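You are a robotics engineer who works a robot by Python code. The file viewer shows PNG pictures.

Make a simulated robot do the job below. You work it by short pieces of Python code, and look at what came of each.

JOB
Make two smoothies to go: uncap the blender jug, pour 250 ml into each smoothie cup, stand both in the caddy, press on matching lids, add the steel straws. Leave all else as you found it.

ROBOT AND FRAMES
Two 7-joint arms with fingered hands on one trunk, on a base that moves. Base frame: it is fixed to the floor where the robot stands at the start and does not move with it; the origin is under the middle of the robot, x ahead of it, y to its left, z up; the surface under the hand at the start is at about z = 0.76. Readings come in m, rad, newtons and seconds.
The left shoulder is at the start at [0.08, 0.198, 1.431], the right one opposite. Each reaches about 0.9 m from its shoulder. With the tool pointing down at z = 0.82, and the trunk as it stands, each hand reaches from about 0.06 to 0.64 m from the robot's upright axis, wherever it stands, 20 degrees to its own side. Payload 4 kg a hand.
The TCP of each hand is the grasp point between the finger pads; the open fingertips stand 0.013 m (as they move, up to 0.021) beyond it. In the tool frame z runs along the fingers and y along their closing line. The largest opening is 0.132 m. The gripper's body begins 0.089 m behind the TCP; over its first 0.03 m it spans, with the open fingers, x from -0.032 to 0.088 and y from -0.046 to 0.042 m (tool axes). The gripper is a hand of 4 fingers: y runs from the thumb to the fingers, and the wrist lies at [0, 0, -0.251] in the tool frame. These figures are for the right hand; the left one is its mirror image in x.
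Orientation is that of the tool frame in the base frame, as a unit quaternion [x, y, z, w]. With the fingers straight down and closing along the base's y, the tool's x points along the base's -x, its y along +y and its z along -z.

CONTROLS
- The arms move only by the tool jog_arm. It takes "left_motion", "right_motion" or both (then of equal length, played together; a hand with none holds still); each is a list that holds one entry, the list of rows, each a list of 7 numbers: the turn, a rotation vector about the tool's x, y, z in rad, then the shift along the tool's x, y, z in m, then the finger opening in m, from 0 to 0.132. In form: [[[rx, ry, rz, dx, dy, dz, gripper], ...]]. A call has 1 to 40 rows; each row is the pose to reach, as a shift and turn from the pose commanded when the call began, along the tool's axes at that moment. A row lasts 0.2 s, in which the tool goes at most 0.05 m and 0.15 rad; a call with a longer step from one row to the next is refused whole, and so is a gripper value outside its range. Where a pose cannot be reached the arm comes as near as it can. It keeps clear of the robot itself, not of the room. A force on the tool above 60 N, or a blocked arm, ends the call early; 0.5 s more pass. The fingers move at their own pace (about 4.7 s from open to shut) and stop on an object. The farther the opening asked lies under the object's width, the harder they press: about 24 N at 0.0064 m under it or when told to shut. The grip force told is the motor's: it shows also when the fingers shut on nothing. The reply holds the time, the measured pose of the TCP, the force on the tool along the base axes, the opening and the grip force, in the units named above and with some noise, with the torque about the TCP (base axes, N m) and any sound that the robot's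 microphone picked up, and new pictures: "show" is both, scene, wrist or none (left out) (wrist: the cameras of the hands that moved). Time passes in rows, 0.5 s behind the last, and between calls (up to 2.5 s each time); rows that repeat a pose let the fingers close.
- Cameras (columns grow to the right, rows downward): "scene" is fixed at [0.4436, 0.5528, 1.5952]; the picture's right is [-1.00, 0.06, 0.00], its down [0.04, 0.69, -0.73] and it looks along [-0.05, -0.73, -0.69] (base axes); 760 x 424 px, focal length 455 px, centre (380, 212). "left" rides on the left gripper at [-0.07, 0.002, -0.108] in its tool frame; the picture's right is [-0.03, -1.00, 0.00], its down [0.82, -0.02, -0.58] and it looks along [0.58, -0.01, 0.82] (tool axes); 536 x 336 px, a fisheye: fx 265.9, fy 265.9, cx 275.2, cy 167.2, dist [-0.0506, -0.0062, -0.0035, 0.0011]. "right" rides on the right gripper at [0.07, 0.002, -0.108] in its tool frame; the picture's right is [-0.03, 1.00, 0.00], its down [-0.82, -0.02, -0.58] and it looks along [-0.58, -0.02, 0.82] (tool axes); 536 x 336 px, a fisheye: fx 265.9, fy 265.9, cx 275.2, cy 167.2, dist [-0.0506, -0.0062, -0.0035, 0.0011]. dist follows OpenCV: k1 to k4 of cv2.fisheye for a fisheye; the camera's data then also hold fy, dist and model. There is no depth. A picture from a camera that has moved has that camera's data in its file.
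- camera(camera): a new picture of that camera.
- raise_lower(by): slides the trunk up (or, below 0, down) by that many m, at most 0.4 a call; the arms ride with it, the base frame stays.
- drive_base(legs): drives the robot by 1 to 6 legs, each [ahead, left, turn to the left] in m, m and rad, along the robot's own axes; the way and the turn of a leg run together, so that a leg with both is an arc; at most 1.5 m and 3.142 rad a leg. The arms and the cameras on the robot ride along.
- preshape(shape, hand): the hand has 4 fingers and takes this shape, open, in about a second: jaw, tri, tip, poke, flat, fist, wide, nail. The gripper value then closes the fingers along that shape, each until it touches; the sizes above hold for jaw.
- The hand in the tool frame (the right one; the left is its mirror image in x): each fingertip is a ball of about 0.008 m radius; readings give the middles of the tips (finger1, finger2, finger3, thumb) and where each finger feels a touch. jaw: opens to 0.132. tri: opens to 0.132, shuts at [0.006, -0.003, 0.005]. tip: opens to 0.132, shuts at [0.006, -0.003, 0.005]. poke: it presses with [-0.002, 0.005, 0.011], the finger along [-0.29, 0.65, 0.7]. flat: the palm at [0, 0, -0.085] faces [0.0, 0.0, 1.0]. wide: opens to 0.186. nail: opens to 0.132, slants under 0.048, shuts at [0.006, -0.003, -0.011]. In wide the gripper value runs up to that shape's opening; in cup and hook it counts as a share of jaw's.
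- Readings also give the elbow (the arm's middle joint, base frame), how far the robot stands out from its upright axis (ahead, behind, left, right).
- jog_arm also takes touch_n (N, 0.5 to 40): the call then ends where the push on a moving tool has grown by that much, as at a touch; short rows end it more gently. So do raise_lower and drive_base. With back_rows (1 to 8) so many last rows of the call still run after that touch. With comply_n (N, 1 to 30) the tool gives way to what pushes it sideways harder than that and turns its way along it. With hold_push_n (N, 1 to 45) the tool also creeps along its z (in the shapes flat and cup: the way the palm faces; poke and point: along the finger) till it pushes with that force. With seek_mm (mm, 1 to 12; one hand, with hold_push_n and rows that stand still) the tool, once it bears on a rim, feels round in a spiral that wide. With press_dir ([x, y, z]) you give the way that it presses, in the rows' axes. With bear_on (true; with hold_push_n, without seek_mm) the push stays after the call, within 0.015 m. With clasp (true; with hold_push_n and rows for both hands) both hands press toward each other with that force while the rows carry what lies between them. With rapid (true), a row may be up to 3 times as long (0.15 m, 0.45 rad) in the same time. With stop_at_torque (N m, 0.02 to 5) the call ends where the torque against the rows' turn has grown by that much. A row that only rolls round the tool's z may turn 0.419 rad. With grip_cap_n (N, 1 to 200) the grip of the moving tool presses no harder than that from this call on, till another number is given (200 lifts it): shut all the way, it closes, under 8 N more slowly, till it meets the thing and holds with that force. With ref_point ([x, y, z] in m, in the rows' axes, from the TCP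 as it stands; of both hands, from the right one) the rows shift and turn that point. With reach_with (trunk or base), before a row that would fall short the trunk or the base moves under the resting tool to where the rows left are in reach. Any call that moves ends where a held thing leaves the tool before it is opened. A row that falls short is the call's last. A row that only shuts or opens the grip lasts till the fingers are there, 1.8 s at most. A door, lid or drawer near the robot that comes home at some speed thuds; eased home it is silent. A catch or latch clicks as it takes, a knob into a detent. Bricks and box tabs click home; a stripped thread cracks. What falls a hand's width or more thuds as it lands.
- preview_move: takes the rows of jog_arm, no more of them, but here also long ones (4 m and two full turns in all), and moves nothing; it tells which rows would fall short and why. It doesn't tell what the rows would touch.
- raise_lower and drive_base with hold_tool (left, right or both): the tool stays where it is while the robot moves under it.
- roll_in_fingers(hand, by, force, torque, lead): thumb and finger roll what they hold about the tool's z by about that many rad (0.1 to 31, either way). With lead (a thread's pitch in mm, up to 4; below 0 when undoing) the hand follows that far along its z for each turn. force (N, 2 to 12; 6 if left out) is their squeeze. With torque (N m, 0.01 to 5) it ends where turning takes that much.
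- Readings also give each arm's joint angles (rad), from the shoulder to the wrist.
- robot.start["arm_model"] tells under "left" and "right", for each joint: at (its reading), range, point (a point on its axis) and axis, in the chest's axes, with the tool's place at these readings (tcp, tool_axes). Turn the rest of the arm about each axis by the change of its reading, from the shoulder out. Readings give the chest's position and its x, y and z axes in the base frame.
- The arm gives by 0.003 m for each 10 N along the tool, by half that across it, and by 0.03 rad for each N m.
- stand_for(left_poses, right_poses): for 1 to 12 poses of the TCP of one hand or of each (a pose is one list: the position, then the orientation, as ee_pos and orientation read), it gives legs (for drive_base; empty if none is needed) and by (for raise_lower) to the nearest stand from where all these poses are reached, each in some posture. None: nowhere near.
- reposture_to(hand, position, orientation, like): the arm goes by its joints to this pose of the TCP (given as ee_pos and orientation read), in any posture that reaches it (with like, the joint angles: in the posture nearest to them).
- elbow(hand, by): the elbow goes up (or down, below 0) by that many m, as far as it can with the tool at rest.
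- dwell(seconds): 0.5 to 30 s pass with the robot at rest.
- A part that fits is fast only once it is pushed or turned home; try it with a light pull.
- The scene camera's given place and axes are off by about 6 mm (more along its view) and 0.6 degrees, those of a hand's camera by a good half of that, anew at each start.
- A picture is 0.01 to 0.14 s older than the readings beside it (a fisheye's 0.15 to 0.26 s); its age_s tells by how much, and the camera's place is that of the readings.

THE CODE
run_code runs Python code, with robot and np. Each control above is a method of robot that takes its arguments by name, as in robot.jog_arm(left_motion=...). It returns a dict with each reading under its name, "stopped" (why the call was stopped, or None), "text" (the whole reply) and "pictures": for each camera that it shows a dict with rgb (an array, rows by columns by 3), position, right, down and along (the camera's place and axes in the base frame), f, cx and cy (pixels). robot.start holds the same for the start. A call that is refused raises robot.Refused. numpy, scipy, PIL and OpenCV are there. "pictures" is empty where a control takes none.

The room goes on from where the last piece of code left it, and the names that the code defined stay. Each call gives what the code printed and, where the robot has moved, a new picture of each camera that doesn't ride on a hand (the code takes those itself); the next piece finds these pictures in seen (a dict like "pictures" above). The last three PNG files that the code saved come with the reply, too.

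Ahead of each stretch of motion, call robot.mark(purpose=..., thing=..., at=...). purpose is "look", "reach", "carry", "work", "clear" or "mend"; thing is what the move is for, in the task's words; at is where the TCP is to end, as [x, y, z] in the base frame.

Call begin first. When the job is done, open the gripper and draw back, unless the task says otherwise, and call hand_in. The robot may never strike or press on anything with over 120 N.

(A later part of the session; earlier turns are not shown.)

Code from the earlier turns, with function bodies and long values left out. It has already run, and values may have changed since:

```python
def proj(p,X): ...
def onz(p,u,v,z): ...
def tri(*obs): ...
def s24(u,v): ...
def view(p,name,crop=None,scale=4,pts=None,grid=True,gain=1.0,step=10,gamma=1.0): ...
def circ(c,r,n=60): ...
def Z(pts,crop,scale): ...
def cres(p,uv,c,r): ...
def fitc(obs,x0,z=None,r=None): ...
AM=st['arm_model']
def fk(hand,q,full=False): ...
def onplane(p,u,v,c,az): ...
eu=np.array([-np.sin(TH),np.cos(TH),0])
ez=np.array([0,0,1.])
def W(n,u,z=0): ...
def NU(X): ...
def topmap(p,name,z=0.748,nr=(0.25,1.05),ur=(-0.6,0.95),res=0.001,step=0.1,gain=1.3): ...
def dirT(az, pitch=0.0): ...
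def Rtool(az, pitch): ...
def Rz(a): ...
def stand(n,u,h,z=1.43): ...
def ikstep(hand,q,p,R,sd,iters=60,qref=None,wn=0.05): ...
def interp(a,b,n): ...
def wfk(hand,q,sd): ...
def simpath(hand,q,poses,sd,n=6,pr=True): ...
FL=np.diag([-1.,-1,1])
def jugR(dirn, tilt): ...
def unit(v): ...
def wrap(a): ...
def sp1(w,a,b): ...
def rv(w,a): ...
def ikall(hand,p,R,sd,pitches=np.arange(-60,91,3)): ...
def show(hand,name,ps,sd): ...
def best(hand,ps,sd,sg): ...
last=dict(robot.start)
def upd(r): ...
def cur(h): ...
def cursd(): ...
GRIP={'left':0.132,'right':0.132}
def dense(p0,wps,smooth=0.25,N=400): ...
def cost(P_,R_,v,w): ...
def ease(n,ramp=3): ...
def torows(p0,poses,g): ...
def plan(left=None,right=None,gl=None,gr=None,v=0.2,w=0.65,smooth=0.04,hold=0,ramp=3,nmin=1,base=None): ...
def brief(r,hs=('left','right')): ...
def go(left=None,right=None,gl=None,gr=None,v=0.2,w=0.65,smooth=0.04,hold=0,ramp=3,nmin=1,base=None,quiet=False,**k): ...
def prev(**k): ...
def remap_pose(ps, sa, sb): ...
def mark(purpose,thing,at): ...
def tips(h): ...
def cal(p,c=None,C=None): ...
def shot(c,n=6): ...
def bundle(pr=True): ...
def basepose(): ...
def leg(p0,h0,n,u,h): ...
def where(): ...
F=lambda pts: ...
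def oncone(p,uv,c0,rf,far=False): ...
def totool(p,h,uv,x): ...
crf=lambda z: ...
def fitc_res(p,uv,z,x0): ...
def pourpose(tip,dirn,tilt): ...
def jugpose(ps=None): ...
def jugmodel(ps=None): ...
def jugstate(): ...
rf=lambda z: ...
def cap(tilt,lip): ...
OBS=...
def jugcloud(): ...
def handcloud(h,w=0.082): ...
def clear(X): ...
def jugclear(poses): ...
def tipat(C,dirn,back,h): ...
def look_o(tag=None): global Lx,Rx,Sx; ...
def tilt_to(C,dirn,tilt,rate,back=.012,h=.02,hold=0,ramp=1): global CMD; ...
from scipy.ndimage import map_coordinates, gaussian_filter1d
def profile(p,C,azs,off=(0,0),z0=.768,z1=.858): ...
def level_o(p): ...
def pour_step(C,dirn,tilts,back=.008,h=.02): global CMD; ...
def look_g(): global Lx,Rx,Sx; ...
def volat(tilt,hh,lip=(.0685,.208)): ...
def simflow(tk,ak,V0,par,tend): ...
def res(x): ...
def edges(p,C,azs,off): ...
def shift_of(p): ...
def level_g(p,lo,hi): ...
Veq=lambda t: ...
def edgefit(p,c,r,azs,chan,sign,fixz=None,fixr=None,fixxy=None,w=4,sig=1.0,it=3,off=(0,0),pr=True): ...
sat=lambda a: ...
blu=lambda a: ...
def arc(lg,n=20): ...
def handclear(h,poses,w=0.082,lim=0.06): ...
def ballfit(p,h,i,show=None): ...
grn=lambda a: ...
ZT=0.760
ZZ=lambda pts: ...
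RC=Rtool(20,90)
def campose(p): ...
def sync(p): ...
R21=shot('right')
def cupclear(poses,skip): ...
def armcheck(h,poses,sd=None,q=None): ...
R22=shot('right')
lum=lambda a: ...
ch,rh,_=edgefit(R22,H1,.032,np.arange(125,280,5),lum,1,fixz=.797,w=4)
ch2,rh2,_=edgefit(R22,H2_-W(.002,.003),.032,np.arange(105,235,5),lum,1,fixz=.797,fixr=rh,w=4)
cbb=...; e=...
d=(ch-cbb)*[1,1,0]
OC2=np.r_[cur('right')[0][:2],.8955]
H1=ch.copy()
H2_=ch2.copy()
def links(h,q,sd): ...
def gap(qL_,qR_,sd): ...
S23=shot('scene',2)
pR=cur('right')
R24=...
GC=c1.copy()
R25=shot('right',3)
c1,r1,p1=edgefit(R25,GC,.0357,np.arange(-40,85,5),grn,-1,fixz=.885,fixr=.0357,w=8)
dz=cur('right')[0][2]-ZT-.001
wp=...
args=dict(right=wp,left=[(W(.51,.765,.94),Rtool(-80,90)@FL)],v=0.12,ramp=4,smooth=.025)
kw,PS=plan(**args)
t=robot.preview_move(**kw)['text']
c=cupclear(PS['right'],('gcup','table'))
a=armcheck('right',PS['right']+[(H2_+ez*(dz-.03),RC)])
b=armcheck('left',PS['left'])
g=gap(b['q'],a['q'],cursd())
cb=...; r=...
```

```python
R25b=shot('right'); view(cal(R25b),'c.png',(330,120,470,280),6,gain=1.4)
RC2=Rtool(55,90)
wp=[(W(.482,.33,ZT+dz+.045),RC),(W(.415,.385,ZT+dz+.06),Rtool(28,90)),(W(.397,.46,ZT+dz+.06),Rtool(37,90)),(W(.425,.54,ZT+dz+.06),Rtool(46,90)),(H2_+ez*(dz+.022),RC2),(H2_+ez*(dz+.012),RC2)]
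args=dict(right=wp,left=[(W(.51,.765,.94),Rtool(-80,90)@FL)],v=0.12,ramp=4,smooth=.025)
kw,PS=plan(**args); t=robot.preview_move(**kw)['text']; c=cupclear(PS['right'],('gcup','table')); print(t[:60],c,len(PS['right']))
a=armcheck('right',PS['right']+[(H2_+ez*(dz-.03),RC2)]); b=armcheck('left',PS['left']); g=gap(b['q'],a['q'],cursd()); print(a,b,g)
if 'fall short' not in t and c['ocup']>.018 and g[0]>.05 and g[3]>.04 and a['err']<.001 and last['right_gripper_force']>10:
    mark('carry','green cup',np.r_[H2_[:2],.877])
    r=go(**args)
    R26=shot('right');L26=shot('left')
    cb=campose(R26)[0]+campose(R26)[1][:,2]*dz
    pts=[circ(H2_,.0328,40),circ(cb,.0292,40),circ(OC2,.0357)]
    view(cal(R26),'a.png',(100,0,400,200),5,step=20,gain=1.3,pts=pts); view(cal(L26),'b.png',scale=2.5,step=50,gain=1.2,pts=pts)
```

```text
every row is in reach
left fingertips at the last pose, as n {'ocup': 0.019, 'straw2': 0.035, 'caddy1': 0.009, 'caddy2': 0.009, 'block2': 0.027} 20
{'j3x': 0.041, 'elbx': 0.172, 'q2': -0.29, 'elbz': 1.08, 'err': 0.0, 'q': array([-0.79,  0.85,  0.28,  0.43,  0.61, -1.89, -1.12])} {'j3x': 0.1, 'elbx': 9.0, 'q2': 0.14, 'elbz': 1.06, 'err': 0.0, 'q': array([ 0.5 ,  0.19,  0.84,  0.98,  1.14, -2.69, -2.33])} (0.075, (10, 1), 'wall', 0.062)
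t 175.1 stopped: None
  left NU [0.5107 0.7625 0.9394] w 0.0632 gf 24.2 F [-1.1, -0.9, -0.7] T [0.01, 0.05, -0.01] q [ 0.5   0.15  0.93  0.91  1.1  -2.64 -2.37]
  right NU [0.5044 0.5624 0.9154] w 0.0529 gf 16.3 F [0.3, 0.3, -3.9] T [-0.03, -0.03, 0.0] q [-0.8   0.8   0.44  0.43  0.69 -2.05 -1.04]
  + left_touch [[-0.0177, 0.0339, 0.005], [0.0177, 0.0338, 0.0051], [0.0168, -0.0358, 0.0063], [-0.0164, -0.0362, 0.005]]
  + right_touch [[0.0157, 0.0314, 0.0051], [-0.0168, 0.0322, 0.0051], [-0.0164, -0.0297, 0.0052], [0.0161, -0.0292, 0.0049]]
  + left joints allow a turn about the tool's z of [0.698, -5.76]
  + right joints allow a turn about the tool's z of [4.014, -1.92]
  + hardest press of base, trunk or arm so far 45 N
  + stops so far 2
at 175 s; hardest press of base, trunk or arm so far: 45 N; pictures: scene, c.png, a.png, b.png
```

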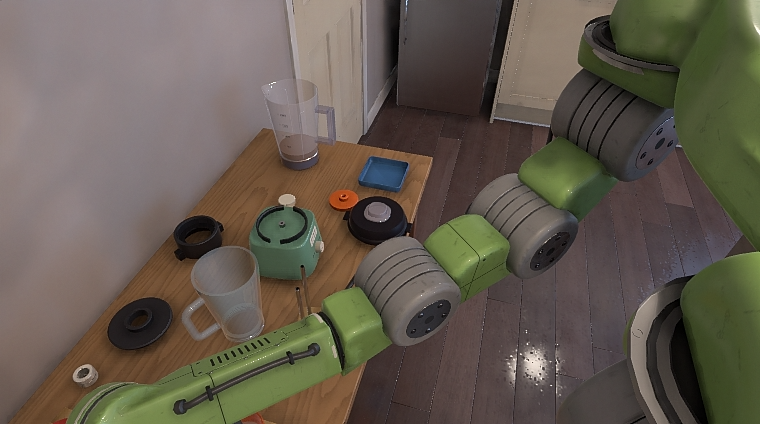

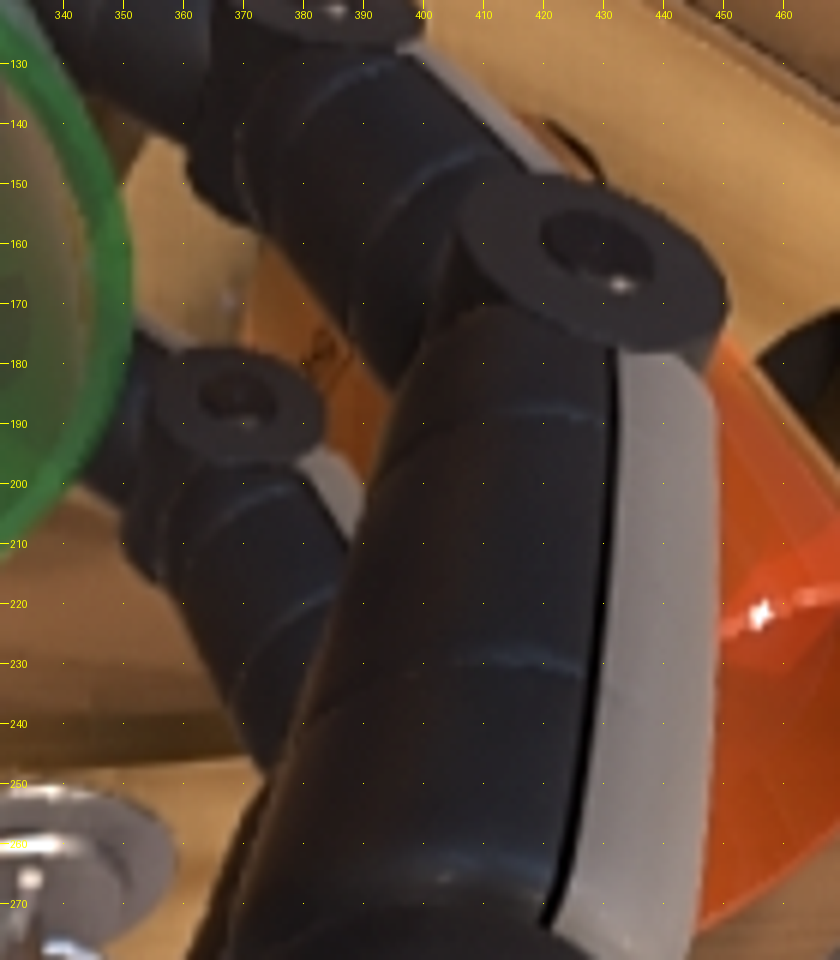

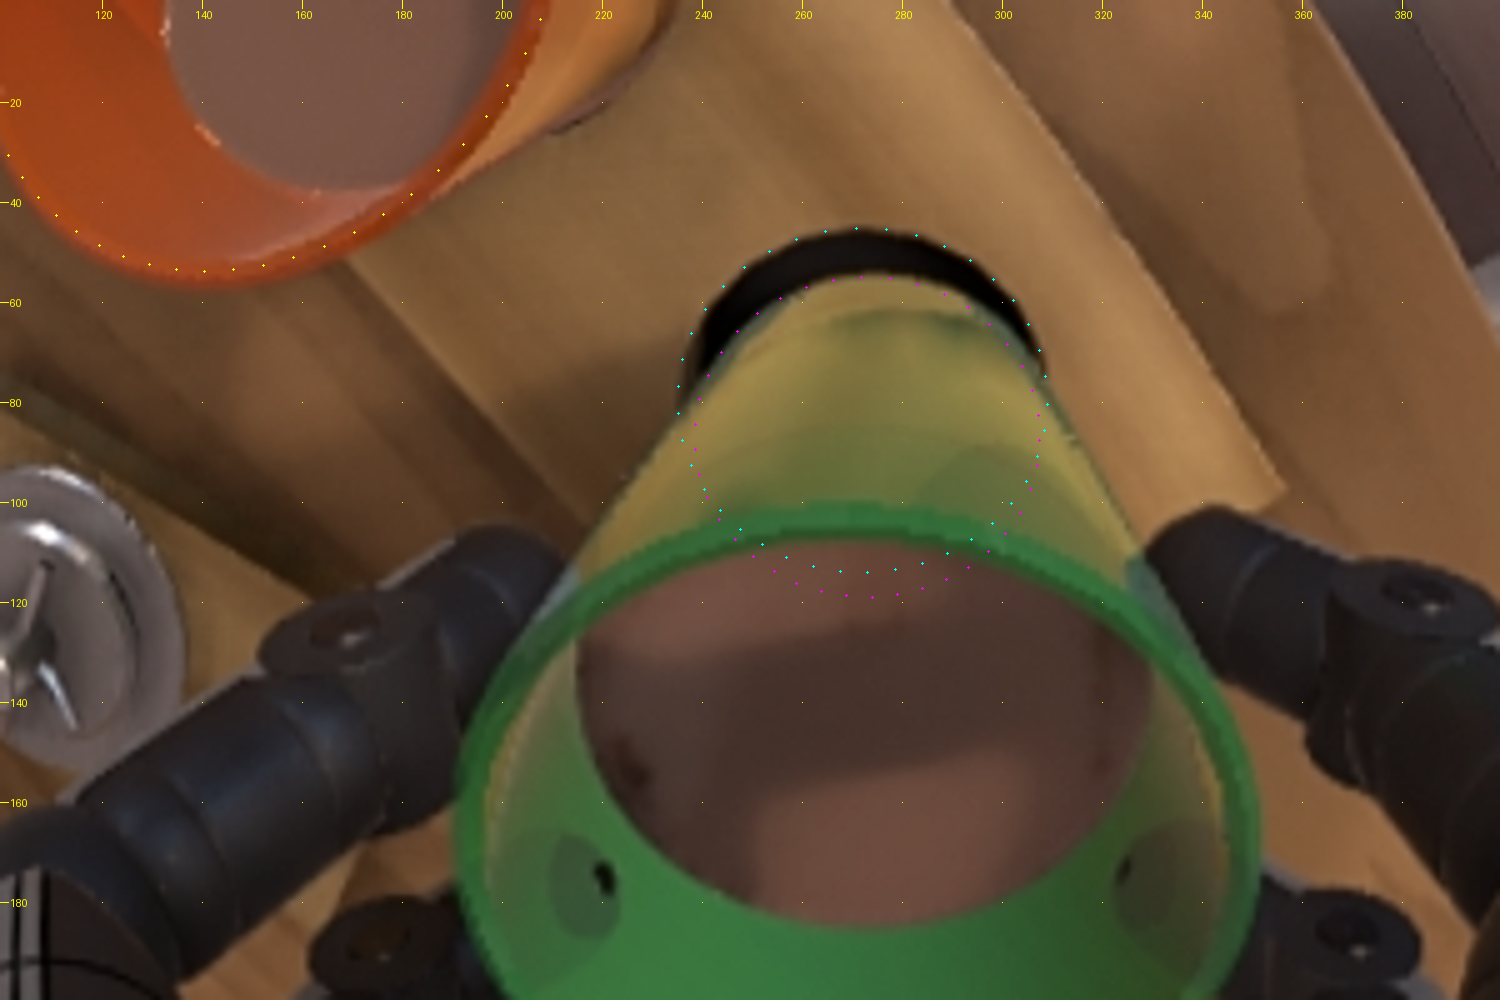

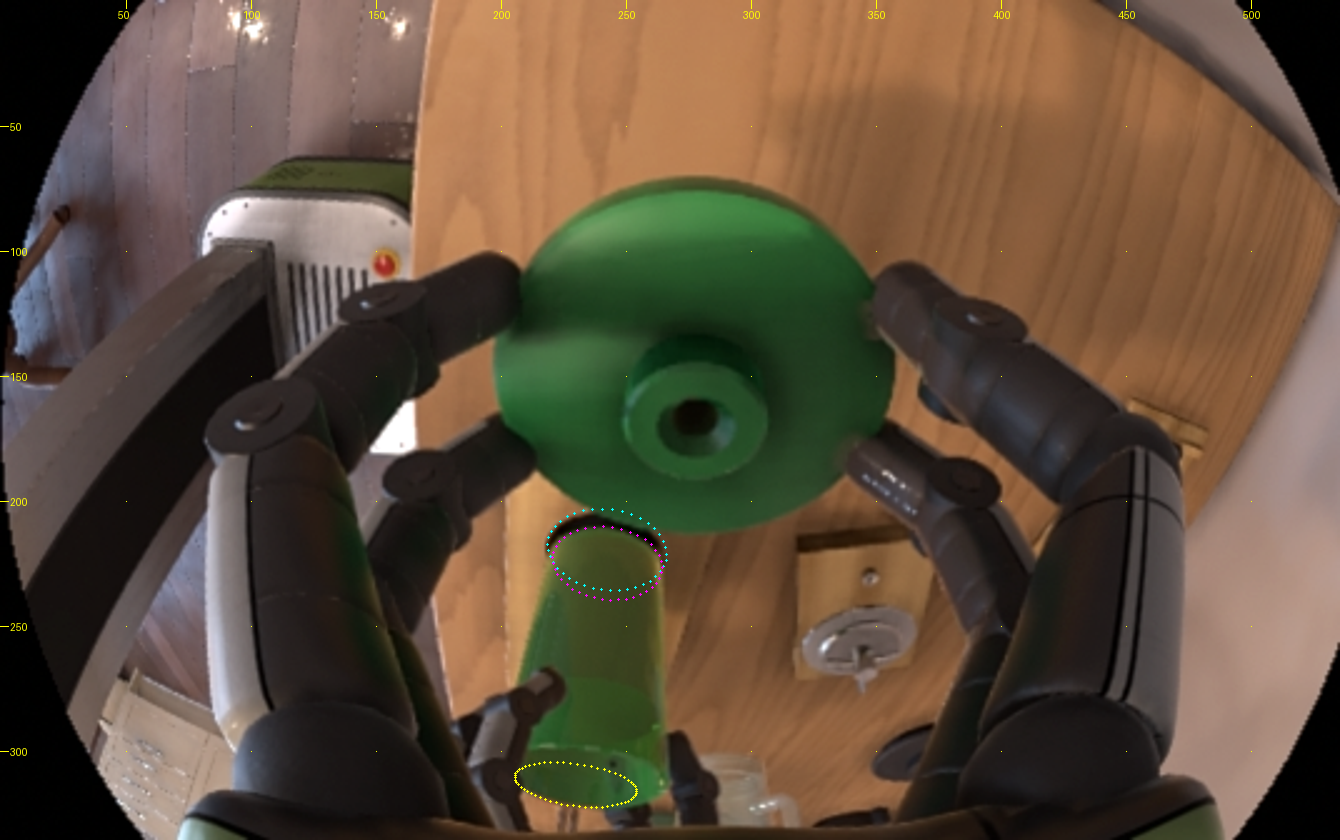

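```python
ch2,rh2,_=edgefit(R26,H2_,.0328,np.arange(165,285,5),lum,1,fixz=.797,fixr=.0328,w=3)
cbb,_,e=fitc([(cal(R26),Z([(735,335),(765,306),(815,280),(870,271),(925,279),(980,304),(1015,342)],(100,0),5))],[*cb,.0292],z=cb[2],r=.0297); print(NU(cbb),e)
sync(R26); d=(ch2-cbb)*[1,1,0]; print('shift',NU(d)); pR=cur('right')
if np.linalg.norm(d)<.004:
    r=go(right=[(pR[0]+d-ez*.006,RC2),(pR[0]+d-ez*.048,RC2)],v=0.025,ramp=1,smooth=0,touch_n=4)
    R27=shot('right');L27=shot('left')
    view(cal(R27),'a.png',(100,0,400,260),4,step=20,gain=1.3); view(cal(L27),'b.png',(180,190,300,336),7,gain=1.2)
    view(cal(R21),'c.png',(455,165,536,285),9,gain=1.5)
```

```text
fit NU [0.5047 0.562  0.797 ] r 0.0328 rms 0.15 n 24
[0.5047 0.5647 0.8093] 0.19
shift [ 0.     -0.0027 -0.    ]
t 177.7 stopped: stopped in row 10 (right hand): the force on the tool changed by as much as was asked; the commanded pose now lies on the row's line, as far along as the tool got
  right NU [0.5066 0.5623 0.8778] w 0.0534 gf 16.0 F [0.0, 0.1, -2.2] T [0.01, 0.05, 0.0] q [-0.79  0.82  0.33  0.43  0.62 -1.92 -1.11]
  + left_touch [[-0.0163, 0.0342, 0.0051], [0.017, 0.0348, 0.0049], [0.0177, -0.0353, 0.006], [-0.0174, -0.0354, 0.005]]
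  + right_touch [[0.016, 0.032, 0.0056], [-0.016, 0.0322, 0.0049], [-0.0161, -0.0285, 0.005], [0.0157, -0.0287, 0.0041]]
  + right joints allow a turn about the tool's z of [4.189, -1.92]
  + hardest press of base, trunk or arm so far 45 N
  + stops so far 2
  + stopped in row 10 (right hand) the force on the tool changed by as much as was asked; the commanded pose now lies on the row's line, as far along as the tool got
at 178 s; hardest press of base, trunk or arm so far: 45 N; pictures: scene, a.png, b.png, c.png
```

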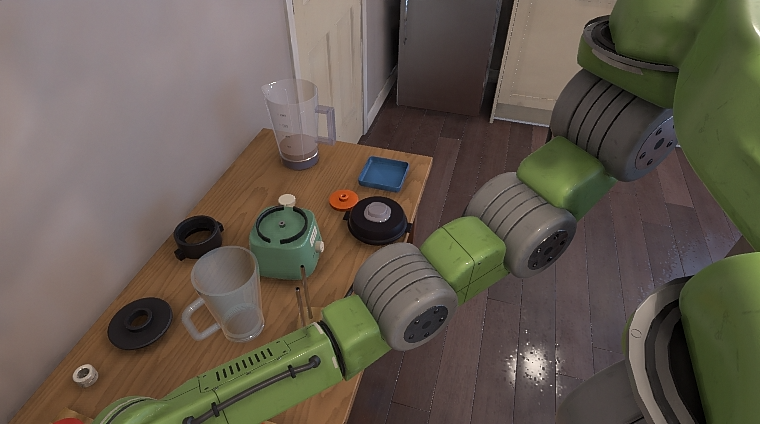

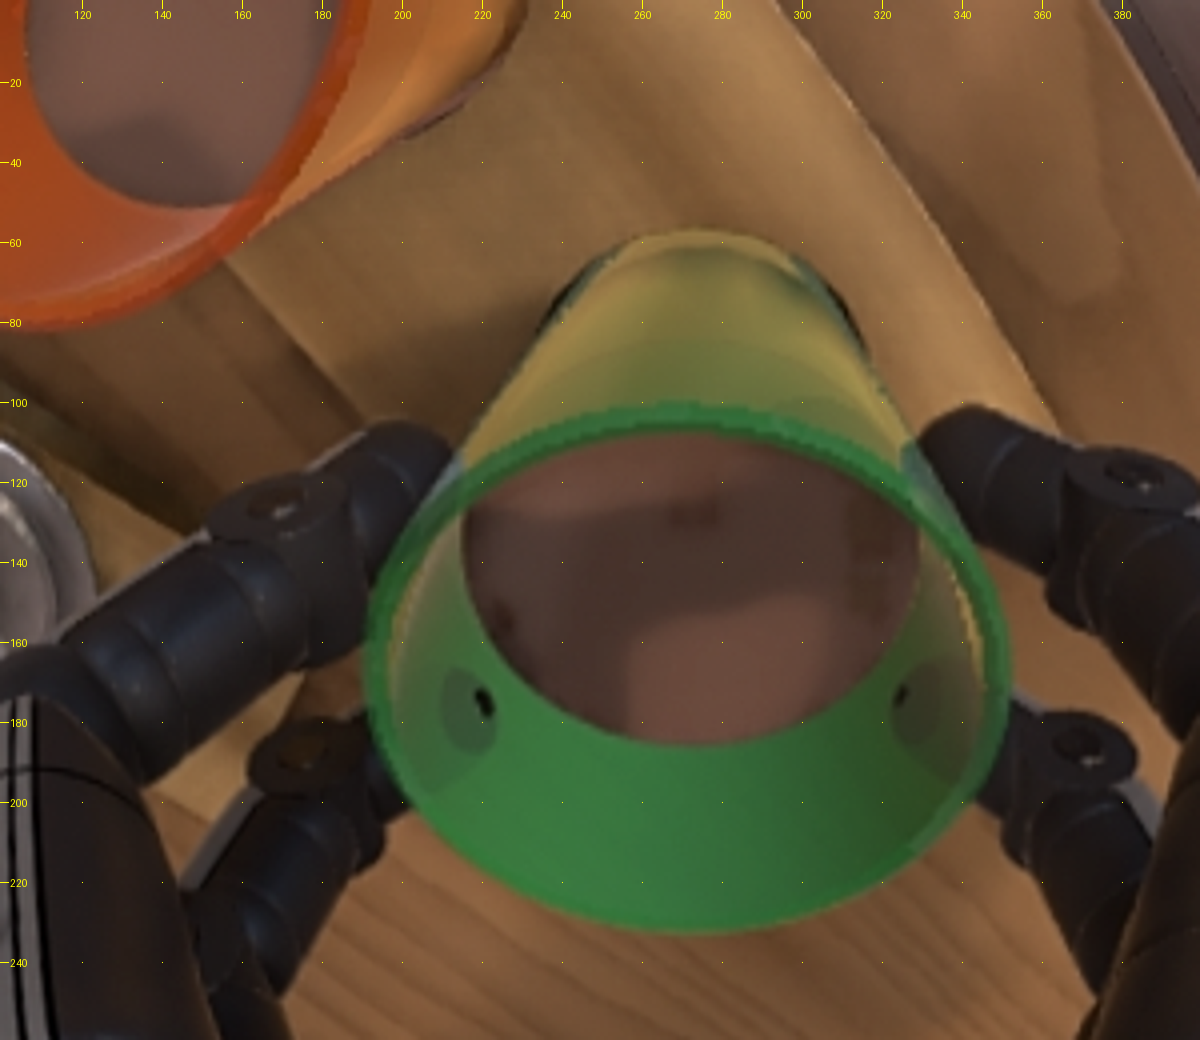

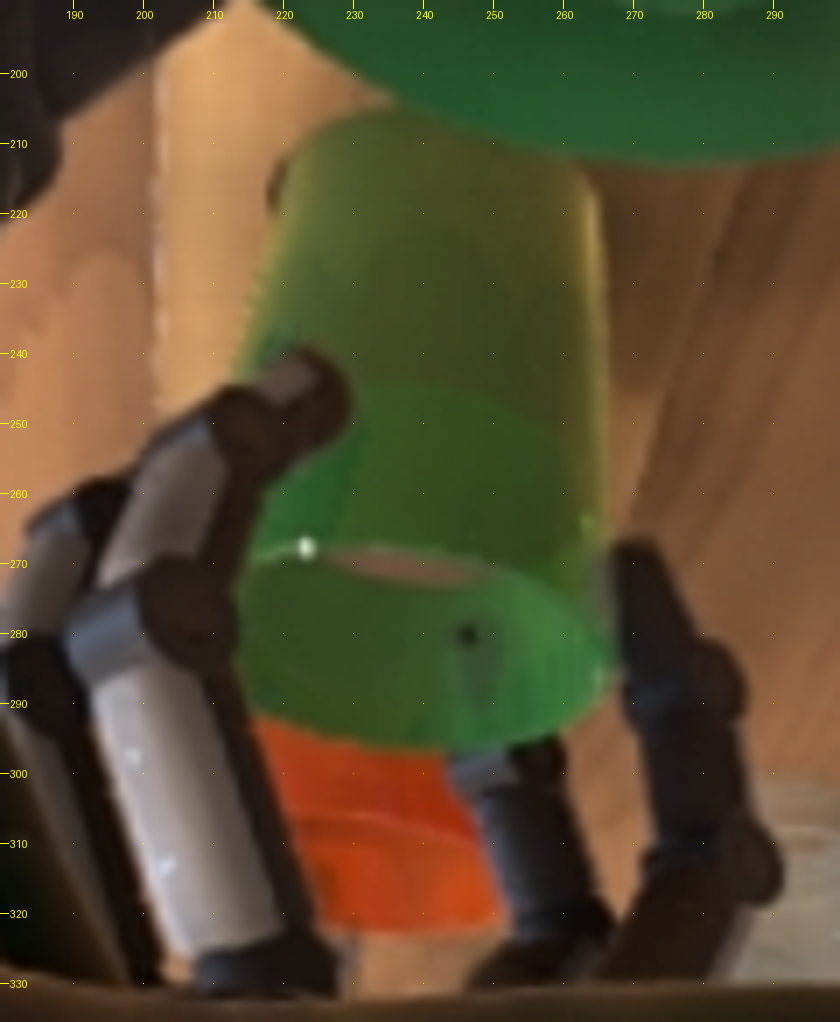

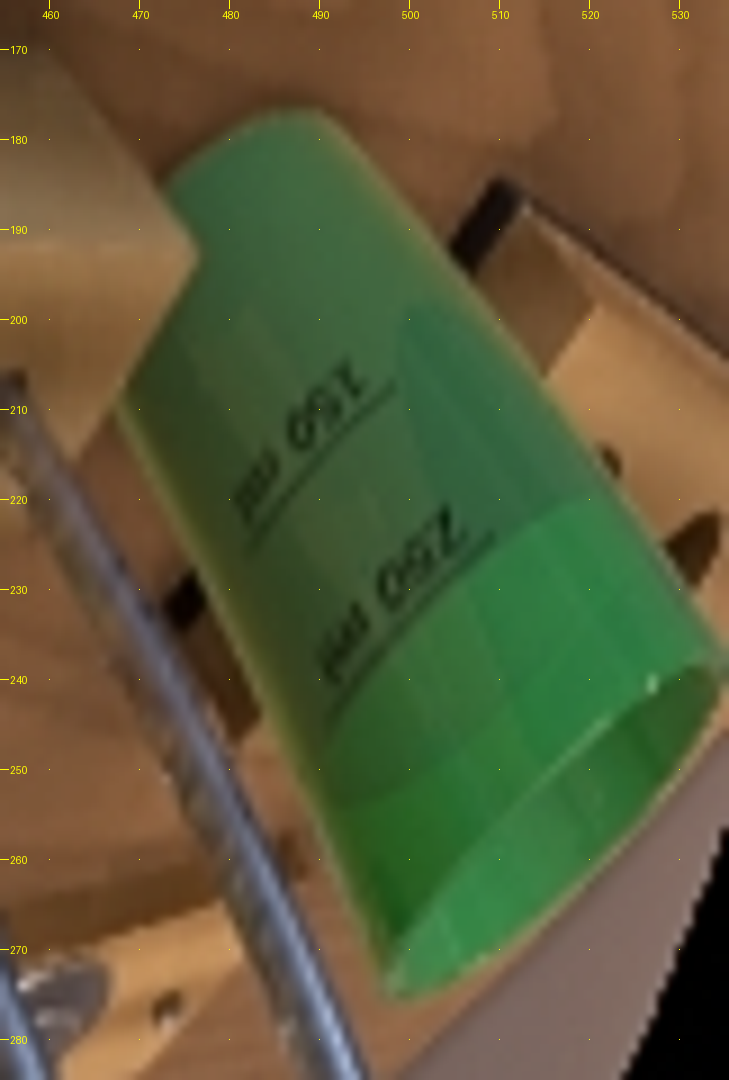

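```python
c,r_,_=edgefit(R27,np.r_[cur('right')[0][:2],.8955],.0357,np.r_[np.arange(-5,115,5),np.arange(185,285,5)],grn,-1,fixz=.8955,w=7); GC2=c.copy()
OBS['gcup']=(GC2,.0365)
mark('clear','green cup',W(.45,.33,.95))
r=upd(robot.jog_arm(right_motion=[[[0,0,0,0,0,0.0004,0.08]]])); GRIP['right']=.08; brief(r,['right'])
wp=[(GC2+ez*.04,RC2),(W(.48,.46,.95),Rtool(58,82)),(W(.455,.325,.95),Rtool(62,70))]
kw,PS=plan(right=wp,v=.18,smooth=.02); t=robot.preview_move(**kw)['text']; a=armcheck('right',PS['right']); c=handclear('right',PS['right'],.057); print(t[:200],c,a)
RGL=Rtool(-80,90)@FL
kw2,PS2=plan(left=[(GC2+ez*.032,RGL)],v=.15); b=armcheck('left',PS2['left']); print(b,gap(b['q'],a['q'],cursd()))
if 'fall short' not in t and last['right_width']>.07 and a['j3x']>-.005 and gap(b['q'],a['q'],cursd())[0]>.05:
    r=go(right=wp,v=.18,smooth=.02)
    R28=shot('right');L28=shot('left')
    if not r['stopped']:
        mark('carry','green lid',GC2+ez*.005)
        r=go(left=[(GC2+ez*.042+eu*.05,RGL),(GC2+ez*.027,RGL)],v=.15,smooth=.02)
        R29=shot('right');L29=shot('left')
        pts=[circ(GC2,.0357),circ(OC2,.0357),circ([*GC2[:2],.7705],.0292),circ(H2_,.0328)]
        view(cal(R28),'a.png',scale=2.5,step=50,gain=1.3,pts=pts[:2]);view(cal(R29),'b.png',(230,90,450,290),5,step=20,gain=1.4); view(cal(L29),'c.png',(130,0,430,260),4,step=20,gain=1.2,pts=pts)
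```

```text
fit NU [0.505  0.5614 0.8955] r 0.0353 rms 0.61 n 44
t 179.4 stopped: None
  right NU [0.5062 0.5619 0.8776] w 0.0792 gf 0.1 F [0.4, 0.2, 0.1] T [-0.01, -0.04, -0.02] q [-0.79  0.82  0.33  0.43  0.62 -1.92 -1.11]
  + left_touch [[-0.017, 0.0345, 0.0046], [0.0167, 0.0353, 0.0054], [0.0168, -0.0364, 0.0061], [-0.0176, -0.0366, 0.0044]]
  + right joints allow a turn about the tool's z of [4.189, -1.92]
  + hardest press of base, trunk or arm so far 45 N
  + stops so far 2
every row is in reach
right fingertips at the last pose, as now bent (base frame): [[0.491, 0.181, 0.935], [0.515, 0.204, 0.948], [0.58, 0.133, 0.949], [0.555, 0.109, 0.936]] {'ocup': 0.023, 'gcup': 0.026, 'straw2': 0.034} {'j3x': 0.012, 'elbx': 0.143, 'q2': -0.44, 'elbz': 1.06, 'err': 0.0, 'q': array([-0.33, -0.44,  1.16,  1.39,  1.11, -2.34, -1.35])}
{'j3x': 0.047, 'elbx': 0.207, 'q2': -0.19, 'elbz': 1.09, 'err': 0.0, 'q': array([ 0.07, -0.19,  1.2 ,  0.99,  1.1 , -2.64, -1.95])} (0.137, (6, 6), 'wall', 0.265)
t 182.5 stopped: None
  right NU [0.4527 0.3237 0.9459] w 0.0792 gf 0.2 F [0.0, 0.4, 0.4] T [-0.05, 0.01, 0.0] q [-0.33 -0.48  1.21  1.37  1.09 -2.29 -1.39]
  + left_touch [[-0.0176, 0.0338, 0.0054], [0.0168, 0.0348, 0.0052], [0.0172, -0.0358, 0.0061], [-0.018, -0.0363, 0.0054]]
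  + right joints allow a turn about the tool's z of [4.538, -2.094]
  + hardest press of base, trunk or arm so far 45 N
  + stops so far 2
t 185.7 stopped: None
  left NU [0.5026 0.5626 0.922 ] w 0.0632 gf 24.0 F [0.2, -0.5, -0.8] T [-0.01, -0.01, -0.02] q [ 0.08 -0.23  1.25  0.93  1.02 -2.54 -2.04]
  + left_touch [[-0.0171, 0.0341, 0.0053], [0.0167, 0.035, 0.0052], [0.0172, -0.0357, 0.0062], [-0.017, -0.0364, 0.0048]]
  + left joints allow a turn about the tool's z of [1.222, -5.236]
  + hardest press of base, trunk or arm so far 45 N
  + stops so far 2
at 186 s; hardest press of base, trunk or arm so far: 45 N; pictures: scene, a.png, b.png, c.png
```

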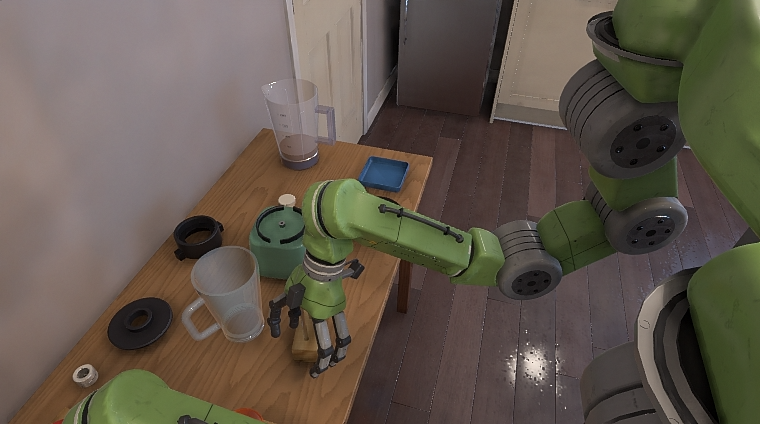

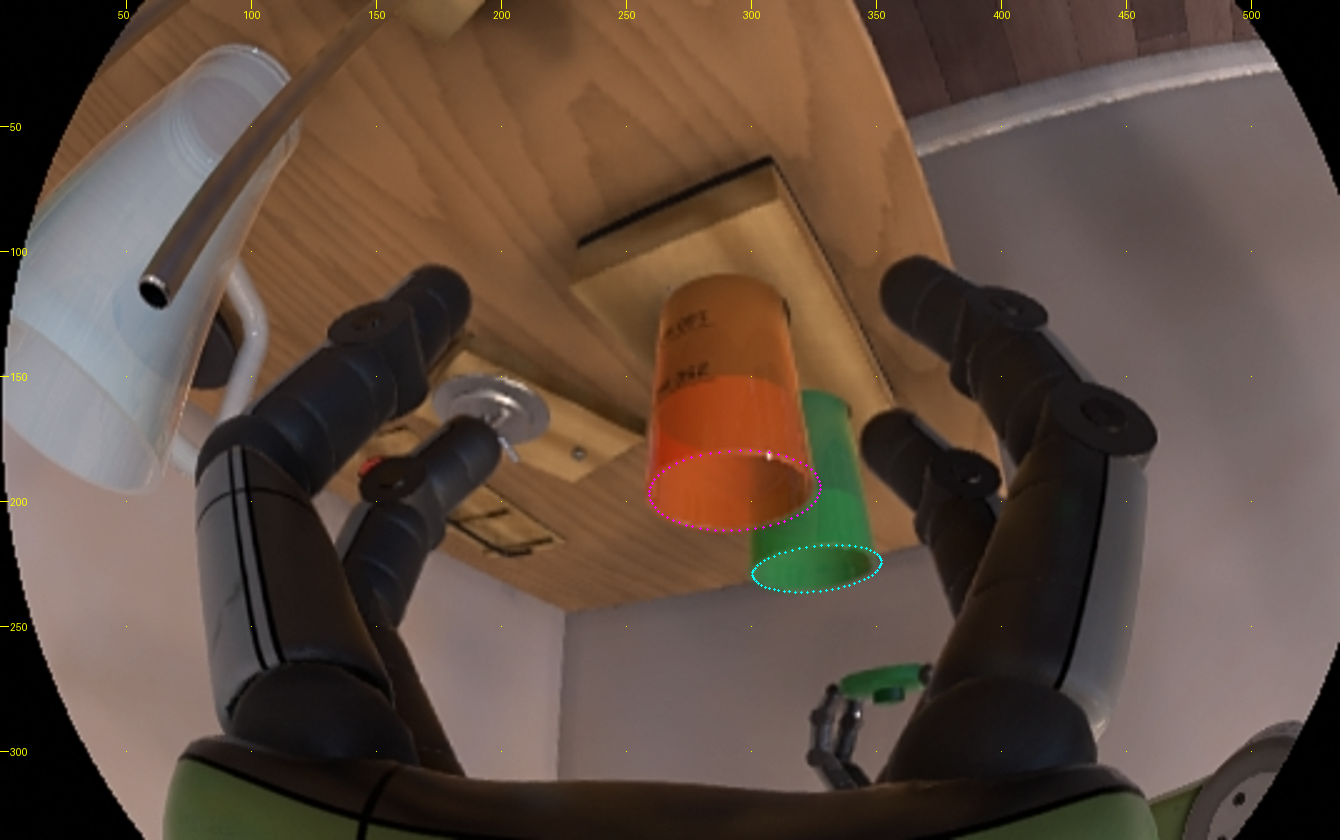

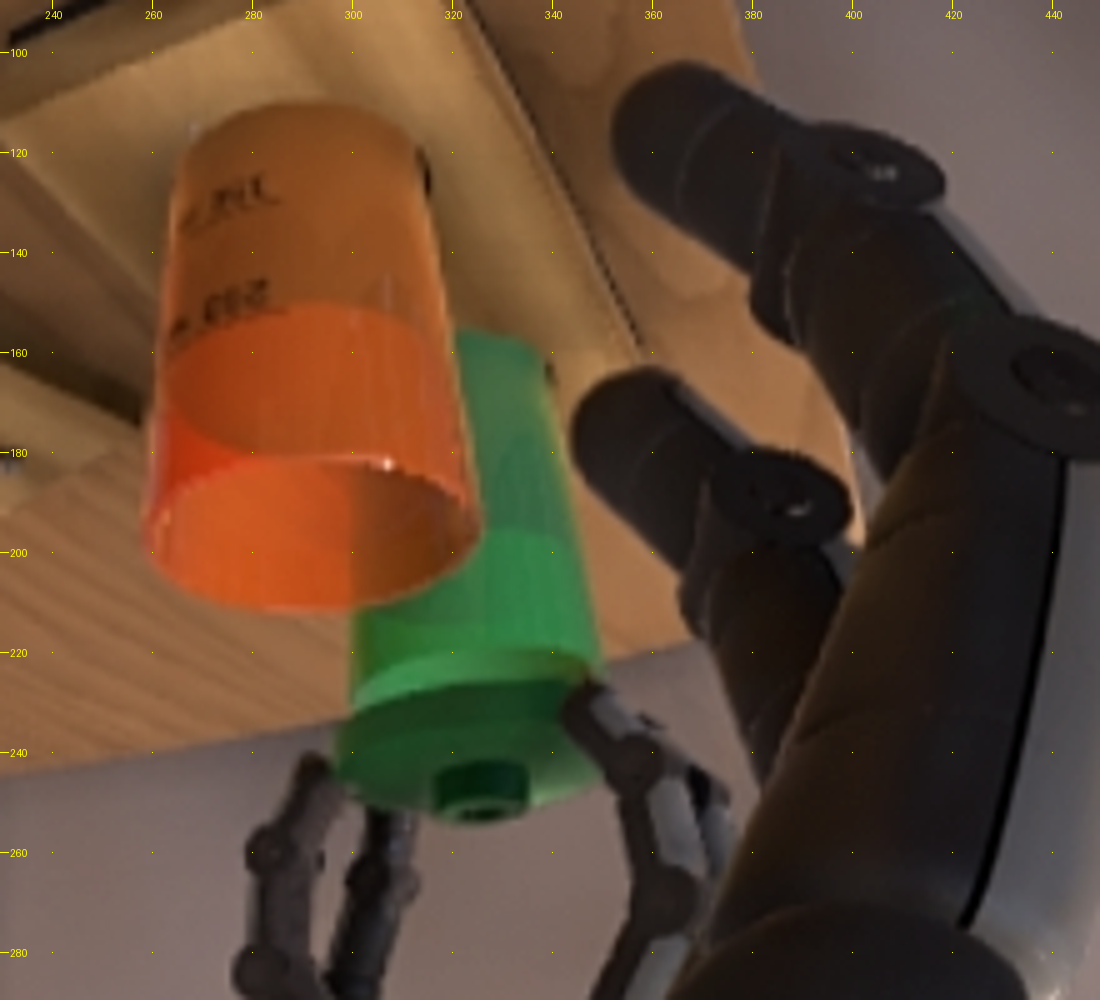

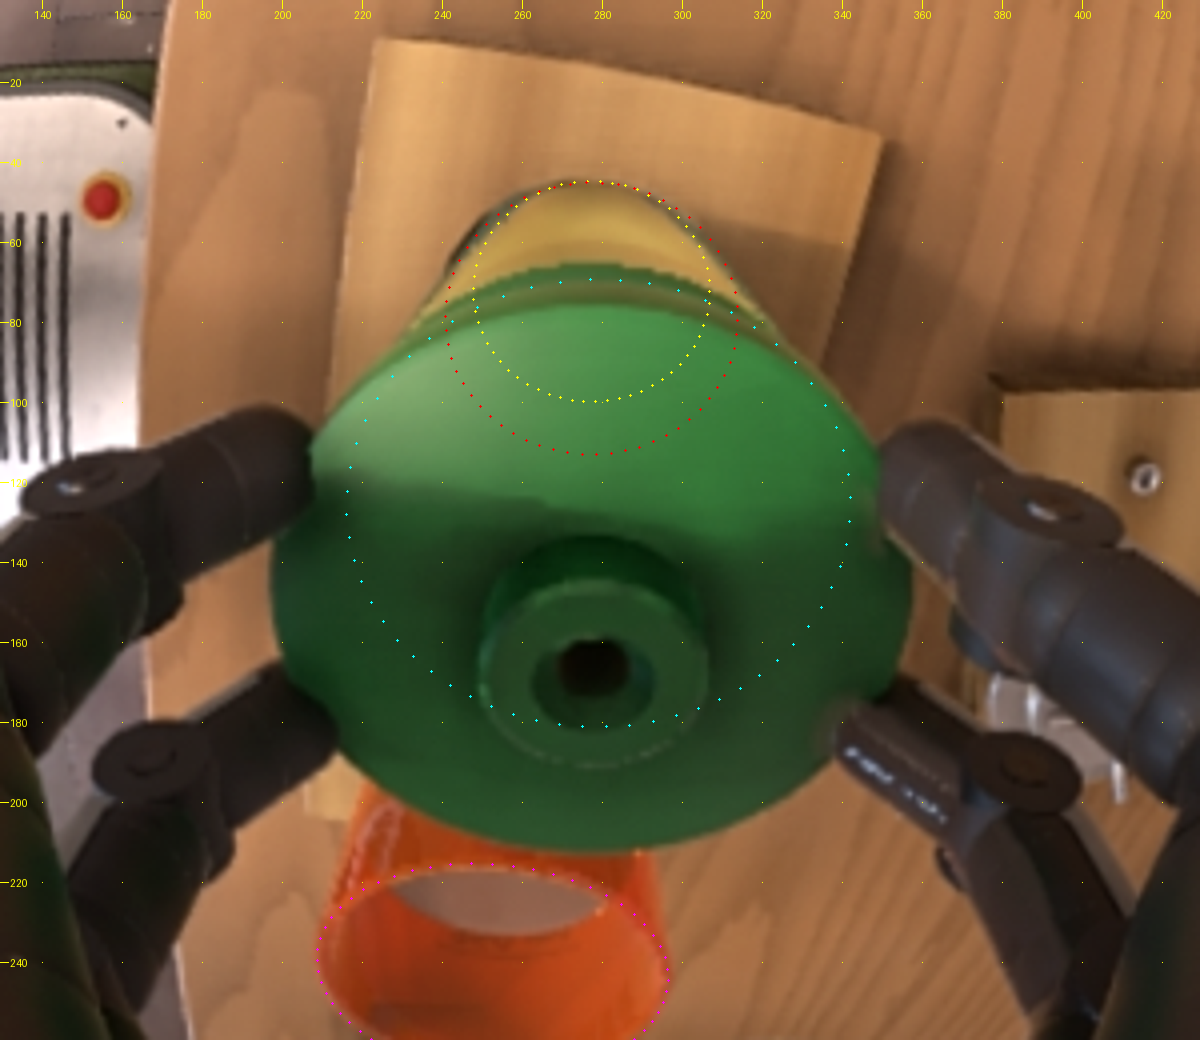

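```python
R29=shot('right',12)
red=lambda a:a[...,0]; gch=lambda a:a[...,1]
co,ro,po=edgefit(R28,OC2,.0357,np.r_[np.arange(55,165,5),np.arange(-25,30,5)],sat,-1,fixz=.8955,w=3)
cl_,rl_,pl_=edgefit(R28,co-ez*.038,.031,np.r_[np.arange(55,130,5),np.arange(252,320,4)],red,0,fixxy=co,w=3)
for rad in (.0335,.034,.0345):
    zs=np.arange(.815,.872,.0005); o=[]
    for az in np.arange(196,240,2):
        X=np.c_[np.tile(co[:2],(len(zs),1)),zs]+(rad+(zs-.858)*.052)[:,None]*dirT(az); uv=proj(cal(R28),X); o.append(map_coordinates(R28['rgb'][...,1].astype(float),[uv[:,1],uv[:,0]],order=3))
    o=np.mean(o,0); m=[round(zs[i],4) for i in range(1,len(zs)-1) if o[i]<o[i-1] and o[i]<o[i+1] and o[i]<np.median(o)-4]; print(rad,m)
view(cal(R28),'a.png',(250,105,335,220),9,gain=1.4,pts=[po,pl_])
cg,rg_,pg_=edgefit(R28,GC2,.0357,np.arange(-15,165,5),grn,-1,fixz=.8955,w=3)
lz=campose(L29)[0][2]-.001
ct,rt,pt_=edgefit(L29,np.r_[campose(L29)[0][:2],lz],.039,np.r_[np.arange(-125,-35,5),np.arange(2,18,4),np.arange(182,198,4)],grn,-1,fixz=lz,w=6)
print('lid in hand',NU(ct-campose(L29)[0]),NU(campose(L29)[0]),NU(campose(L29)[1][:,2]))
cr,_,e=fitc([(cal(L29),Z([(435,313),(480,286),(535,268),(595,262),(655,268),(710,288),(760,318)],(130,0),4))],[*GC2,.0357],z=.8955,r=.0355); print('rim seen by left',NU(cr),e,'shift',NU(cr-ct))
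view(cal(R29),'b.png',(285,200,370,265),12,gain=1.5,pts=[circ(cg,.0357),circ(ct,.039),circ(ct-ez*.012,.039)])
```

```text
fit NU [0.5058 0.4557 0.8955] r 0.0352 rms 0.31 n 33
fit NU [0.5058 0.4557 0.8581] r 0.0320 rms 1.09 n 32
0.0335 []
0.034 []
0.0345 []
fit NU [0.5059 0.5573 0.8955] r 0.0353 rms 0.20 n 36
fit NU [0.5036 0.5622 0.9217] r 0.0385 rms 0.21 n 26
lid in hand [-0.0004  0.0004 -0.001 ] [0.504  0.5618 0.9227] [-0.0007 -0.0035 -1.    ]
rim seen by left [0.5037 0.5637 0.8955] 0.1 shift [ 0.0001  0.0015 -0.0262]
at 186 s; hardest press of base, trunk or arm so far: 45 N; pictures: a.png, b.png
```

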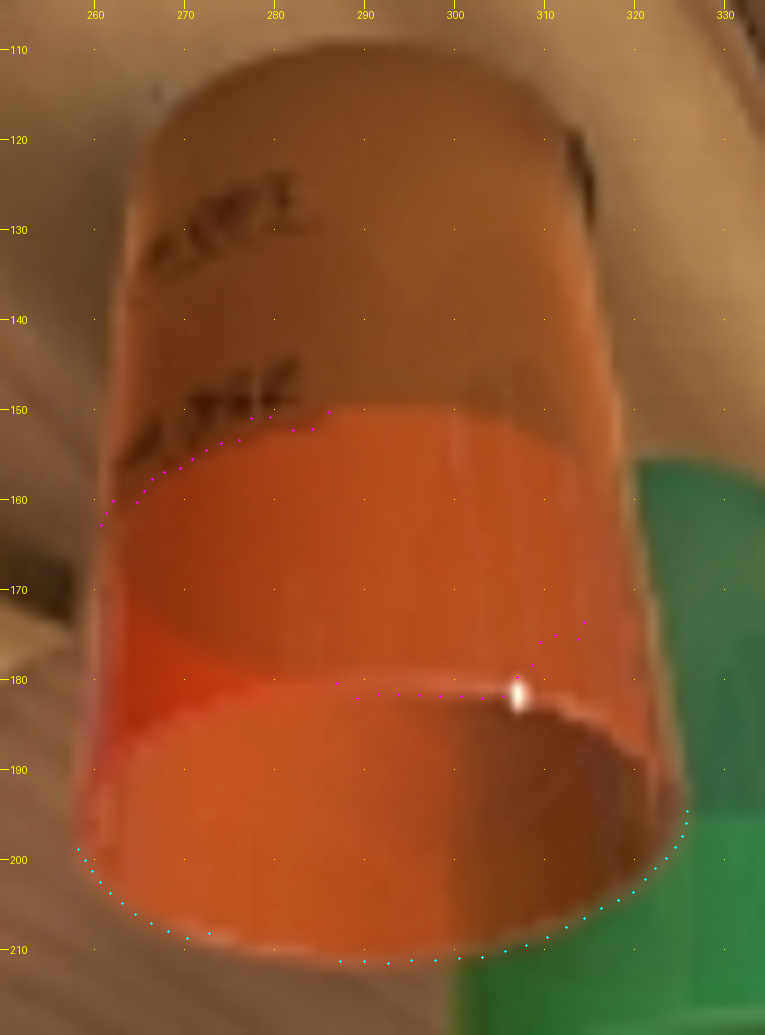

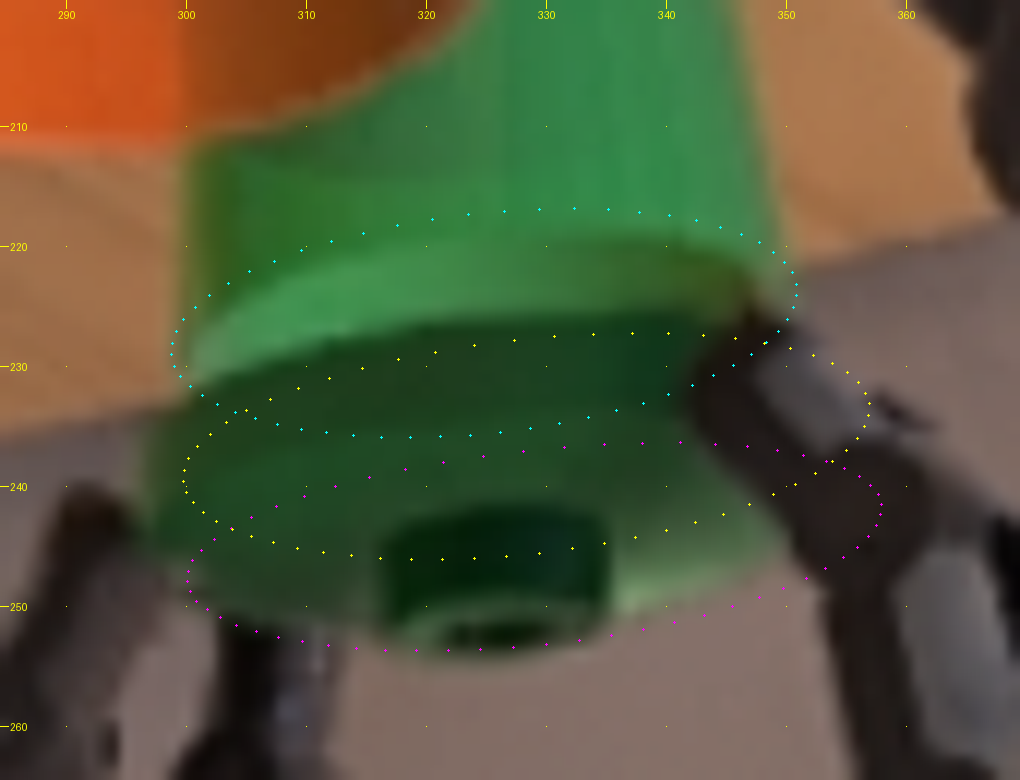

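```python
sync(L29); pL=cur('left'); d=W(0,.0013)
mark('work','press the green lid on',GC2+ez*.004)
r=go(left=[(pL[0]+d-ez*.006,RGL),(pL[0]+d-ez*.028,RGL)],v=0.012,ramp=1,smooth=0,touch_n=4)
R30=shot('right');L30=shot('left')
view(cal(R30),'a.png',(285,190,370,265),10,gain=1.5); view(cal(L30),'b.png',(130,0,430,260),4,step=20,gain=1.2)
```

```text
t 188.1 stopped: stopped in row 9 (left hand): the force on the tool changed by as much as was asked; the commanded pose now lies on the row's line, as far along as the tool got
  left NU [0.5057 0.5626 0.9087] w 0.0633 gf 24.3 F [-0.1, 0.2, -0.1] T [-0.02, -0.01, -0.03] q [ 0.07 -0.21  1.19  0.95  0.98 -2.5  -2.06]
  + left_touch [[-0.0174, 0.0339, 0.0051], [0.0168, 0.0353, 0.0051], [0.0167, -0.035, 0.0064], [-0.0166, -0.0363, 0.0054]]
  + left joints allow a turn about the tool's z of [1.222, -5.236]
  + hardest press of base, trunk or arm so far 45 N
  + stops so far 2
  + stopped in row 9 (left hand) the force on the tool changed by as much as was asked; the commanded pose now lies on the row's line, as far along as the tool got
at 188 s; hardest press of base, trunk or arm so far: 45 N; pictures: scene, a.png, b.png
```

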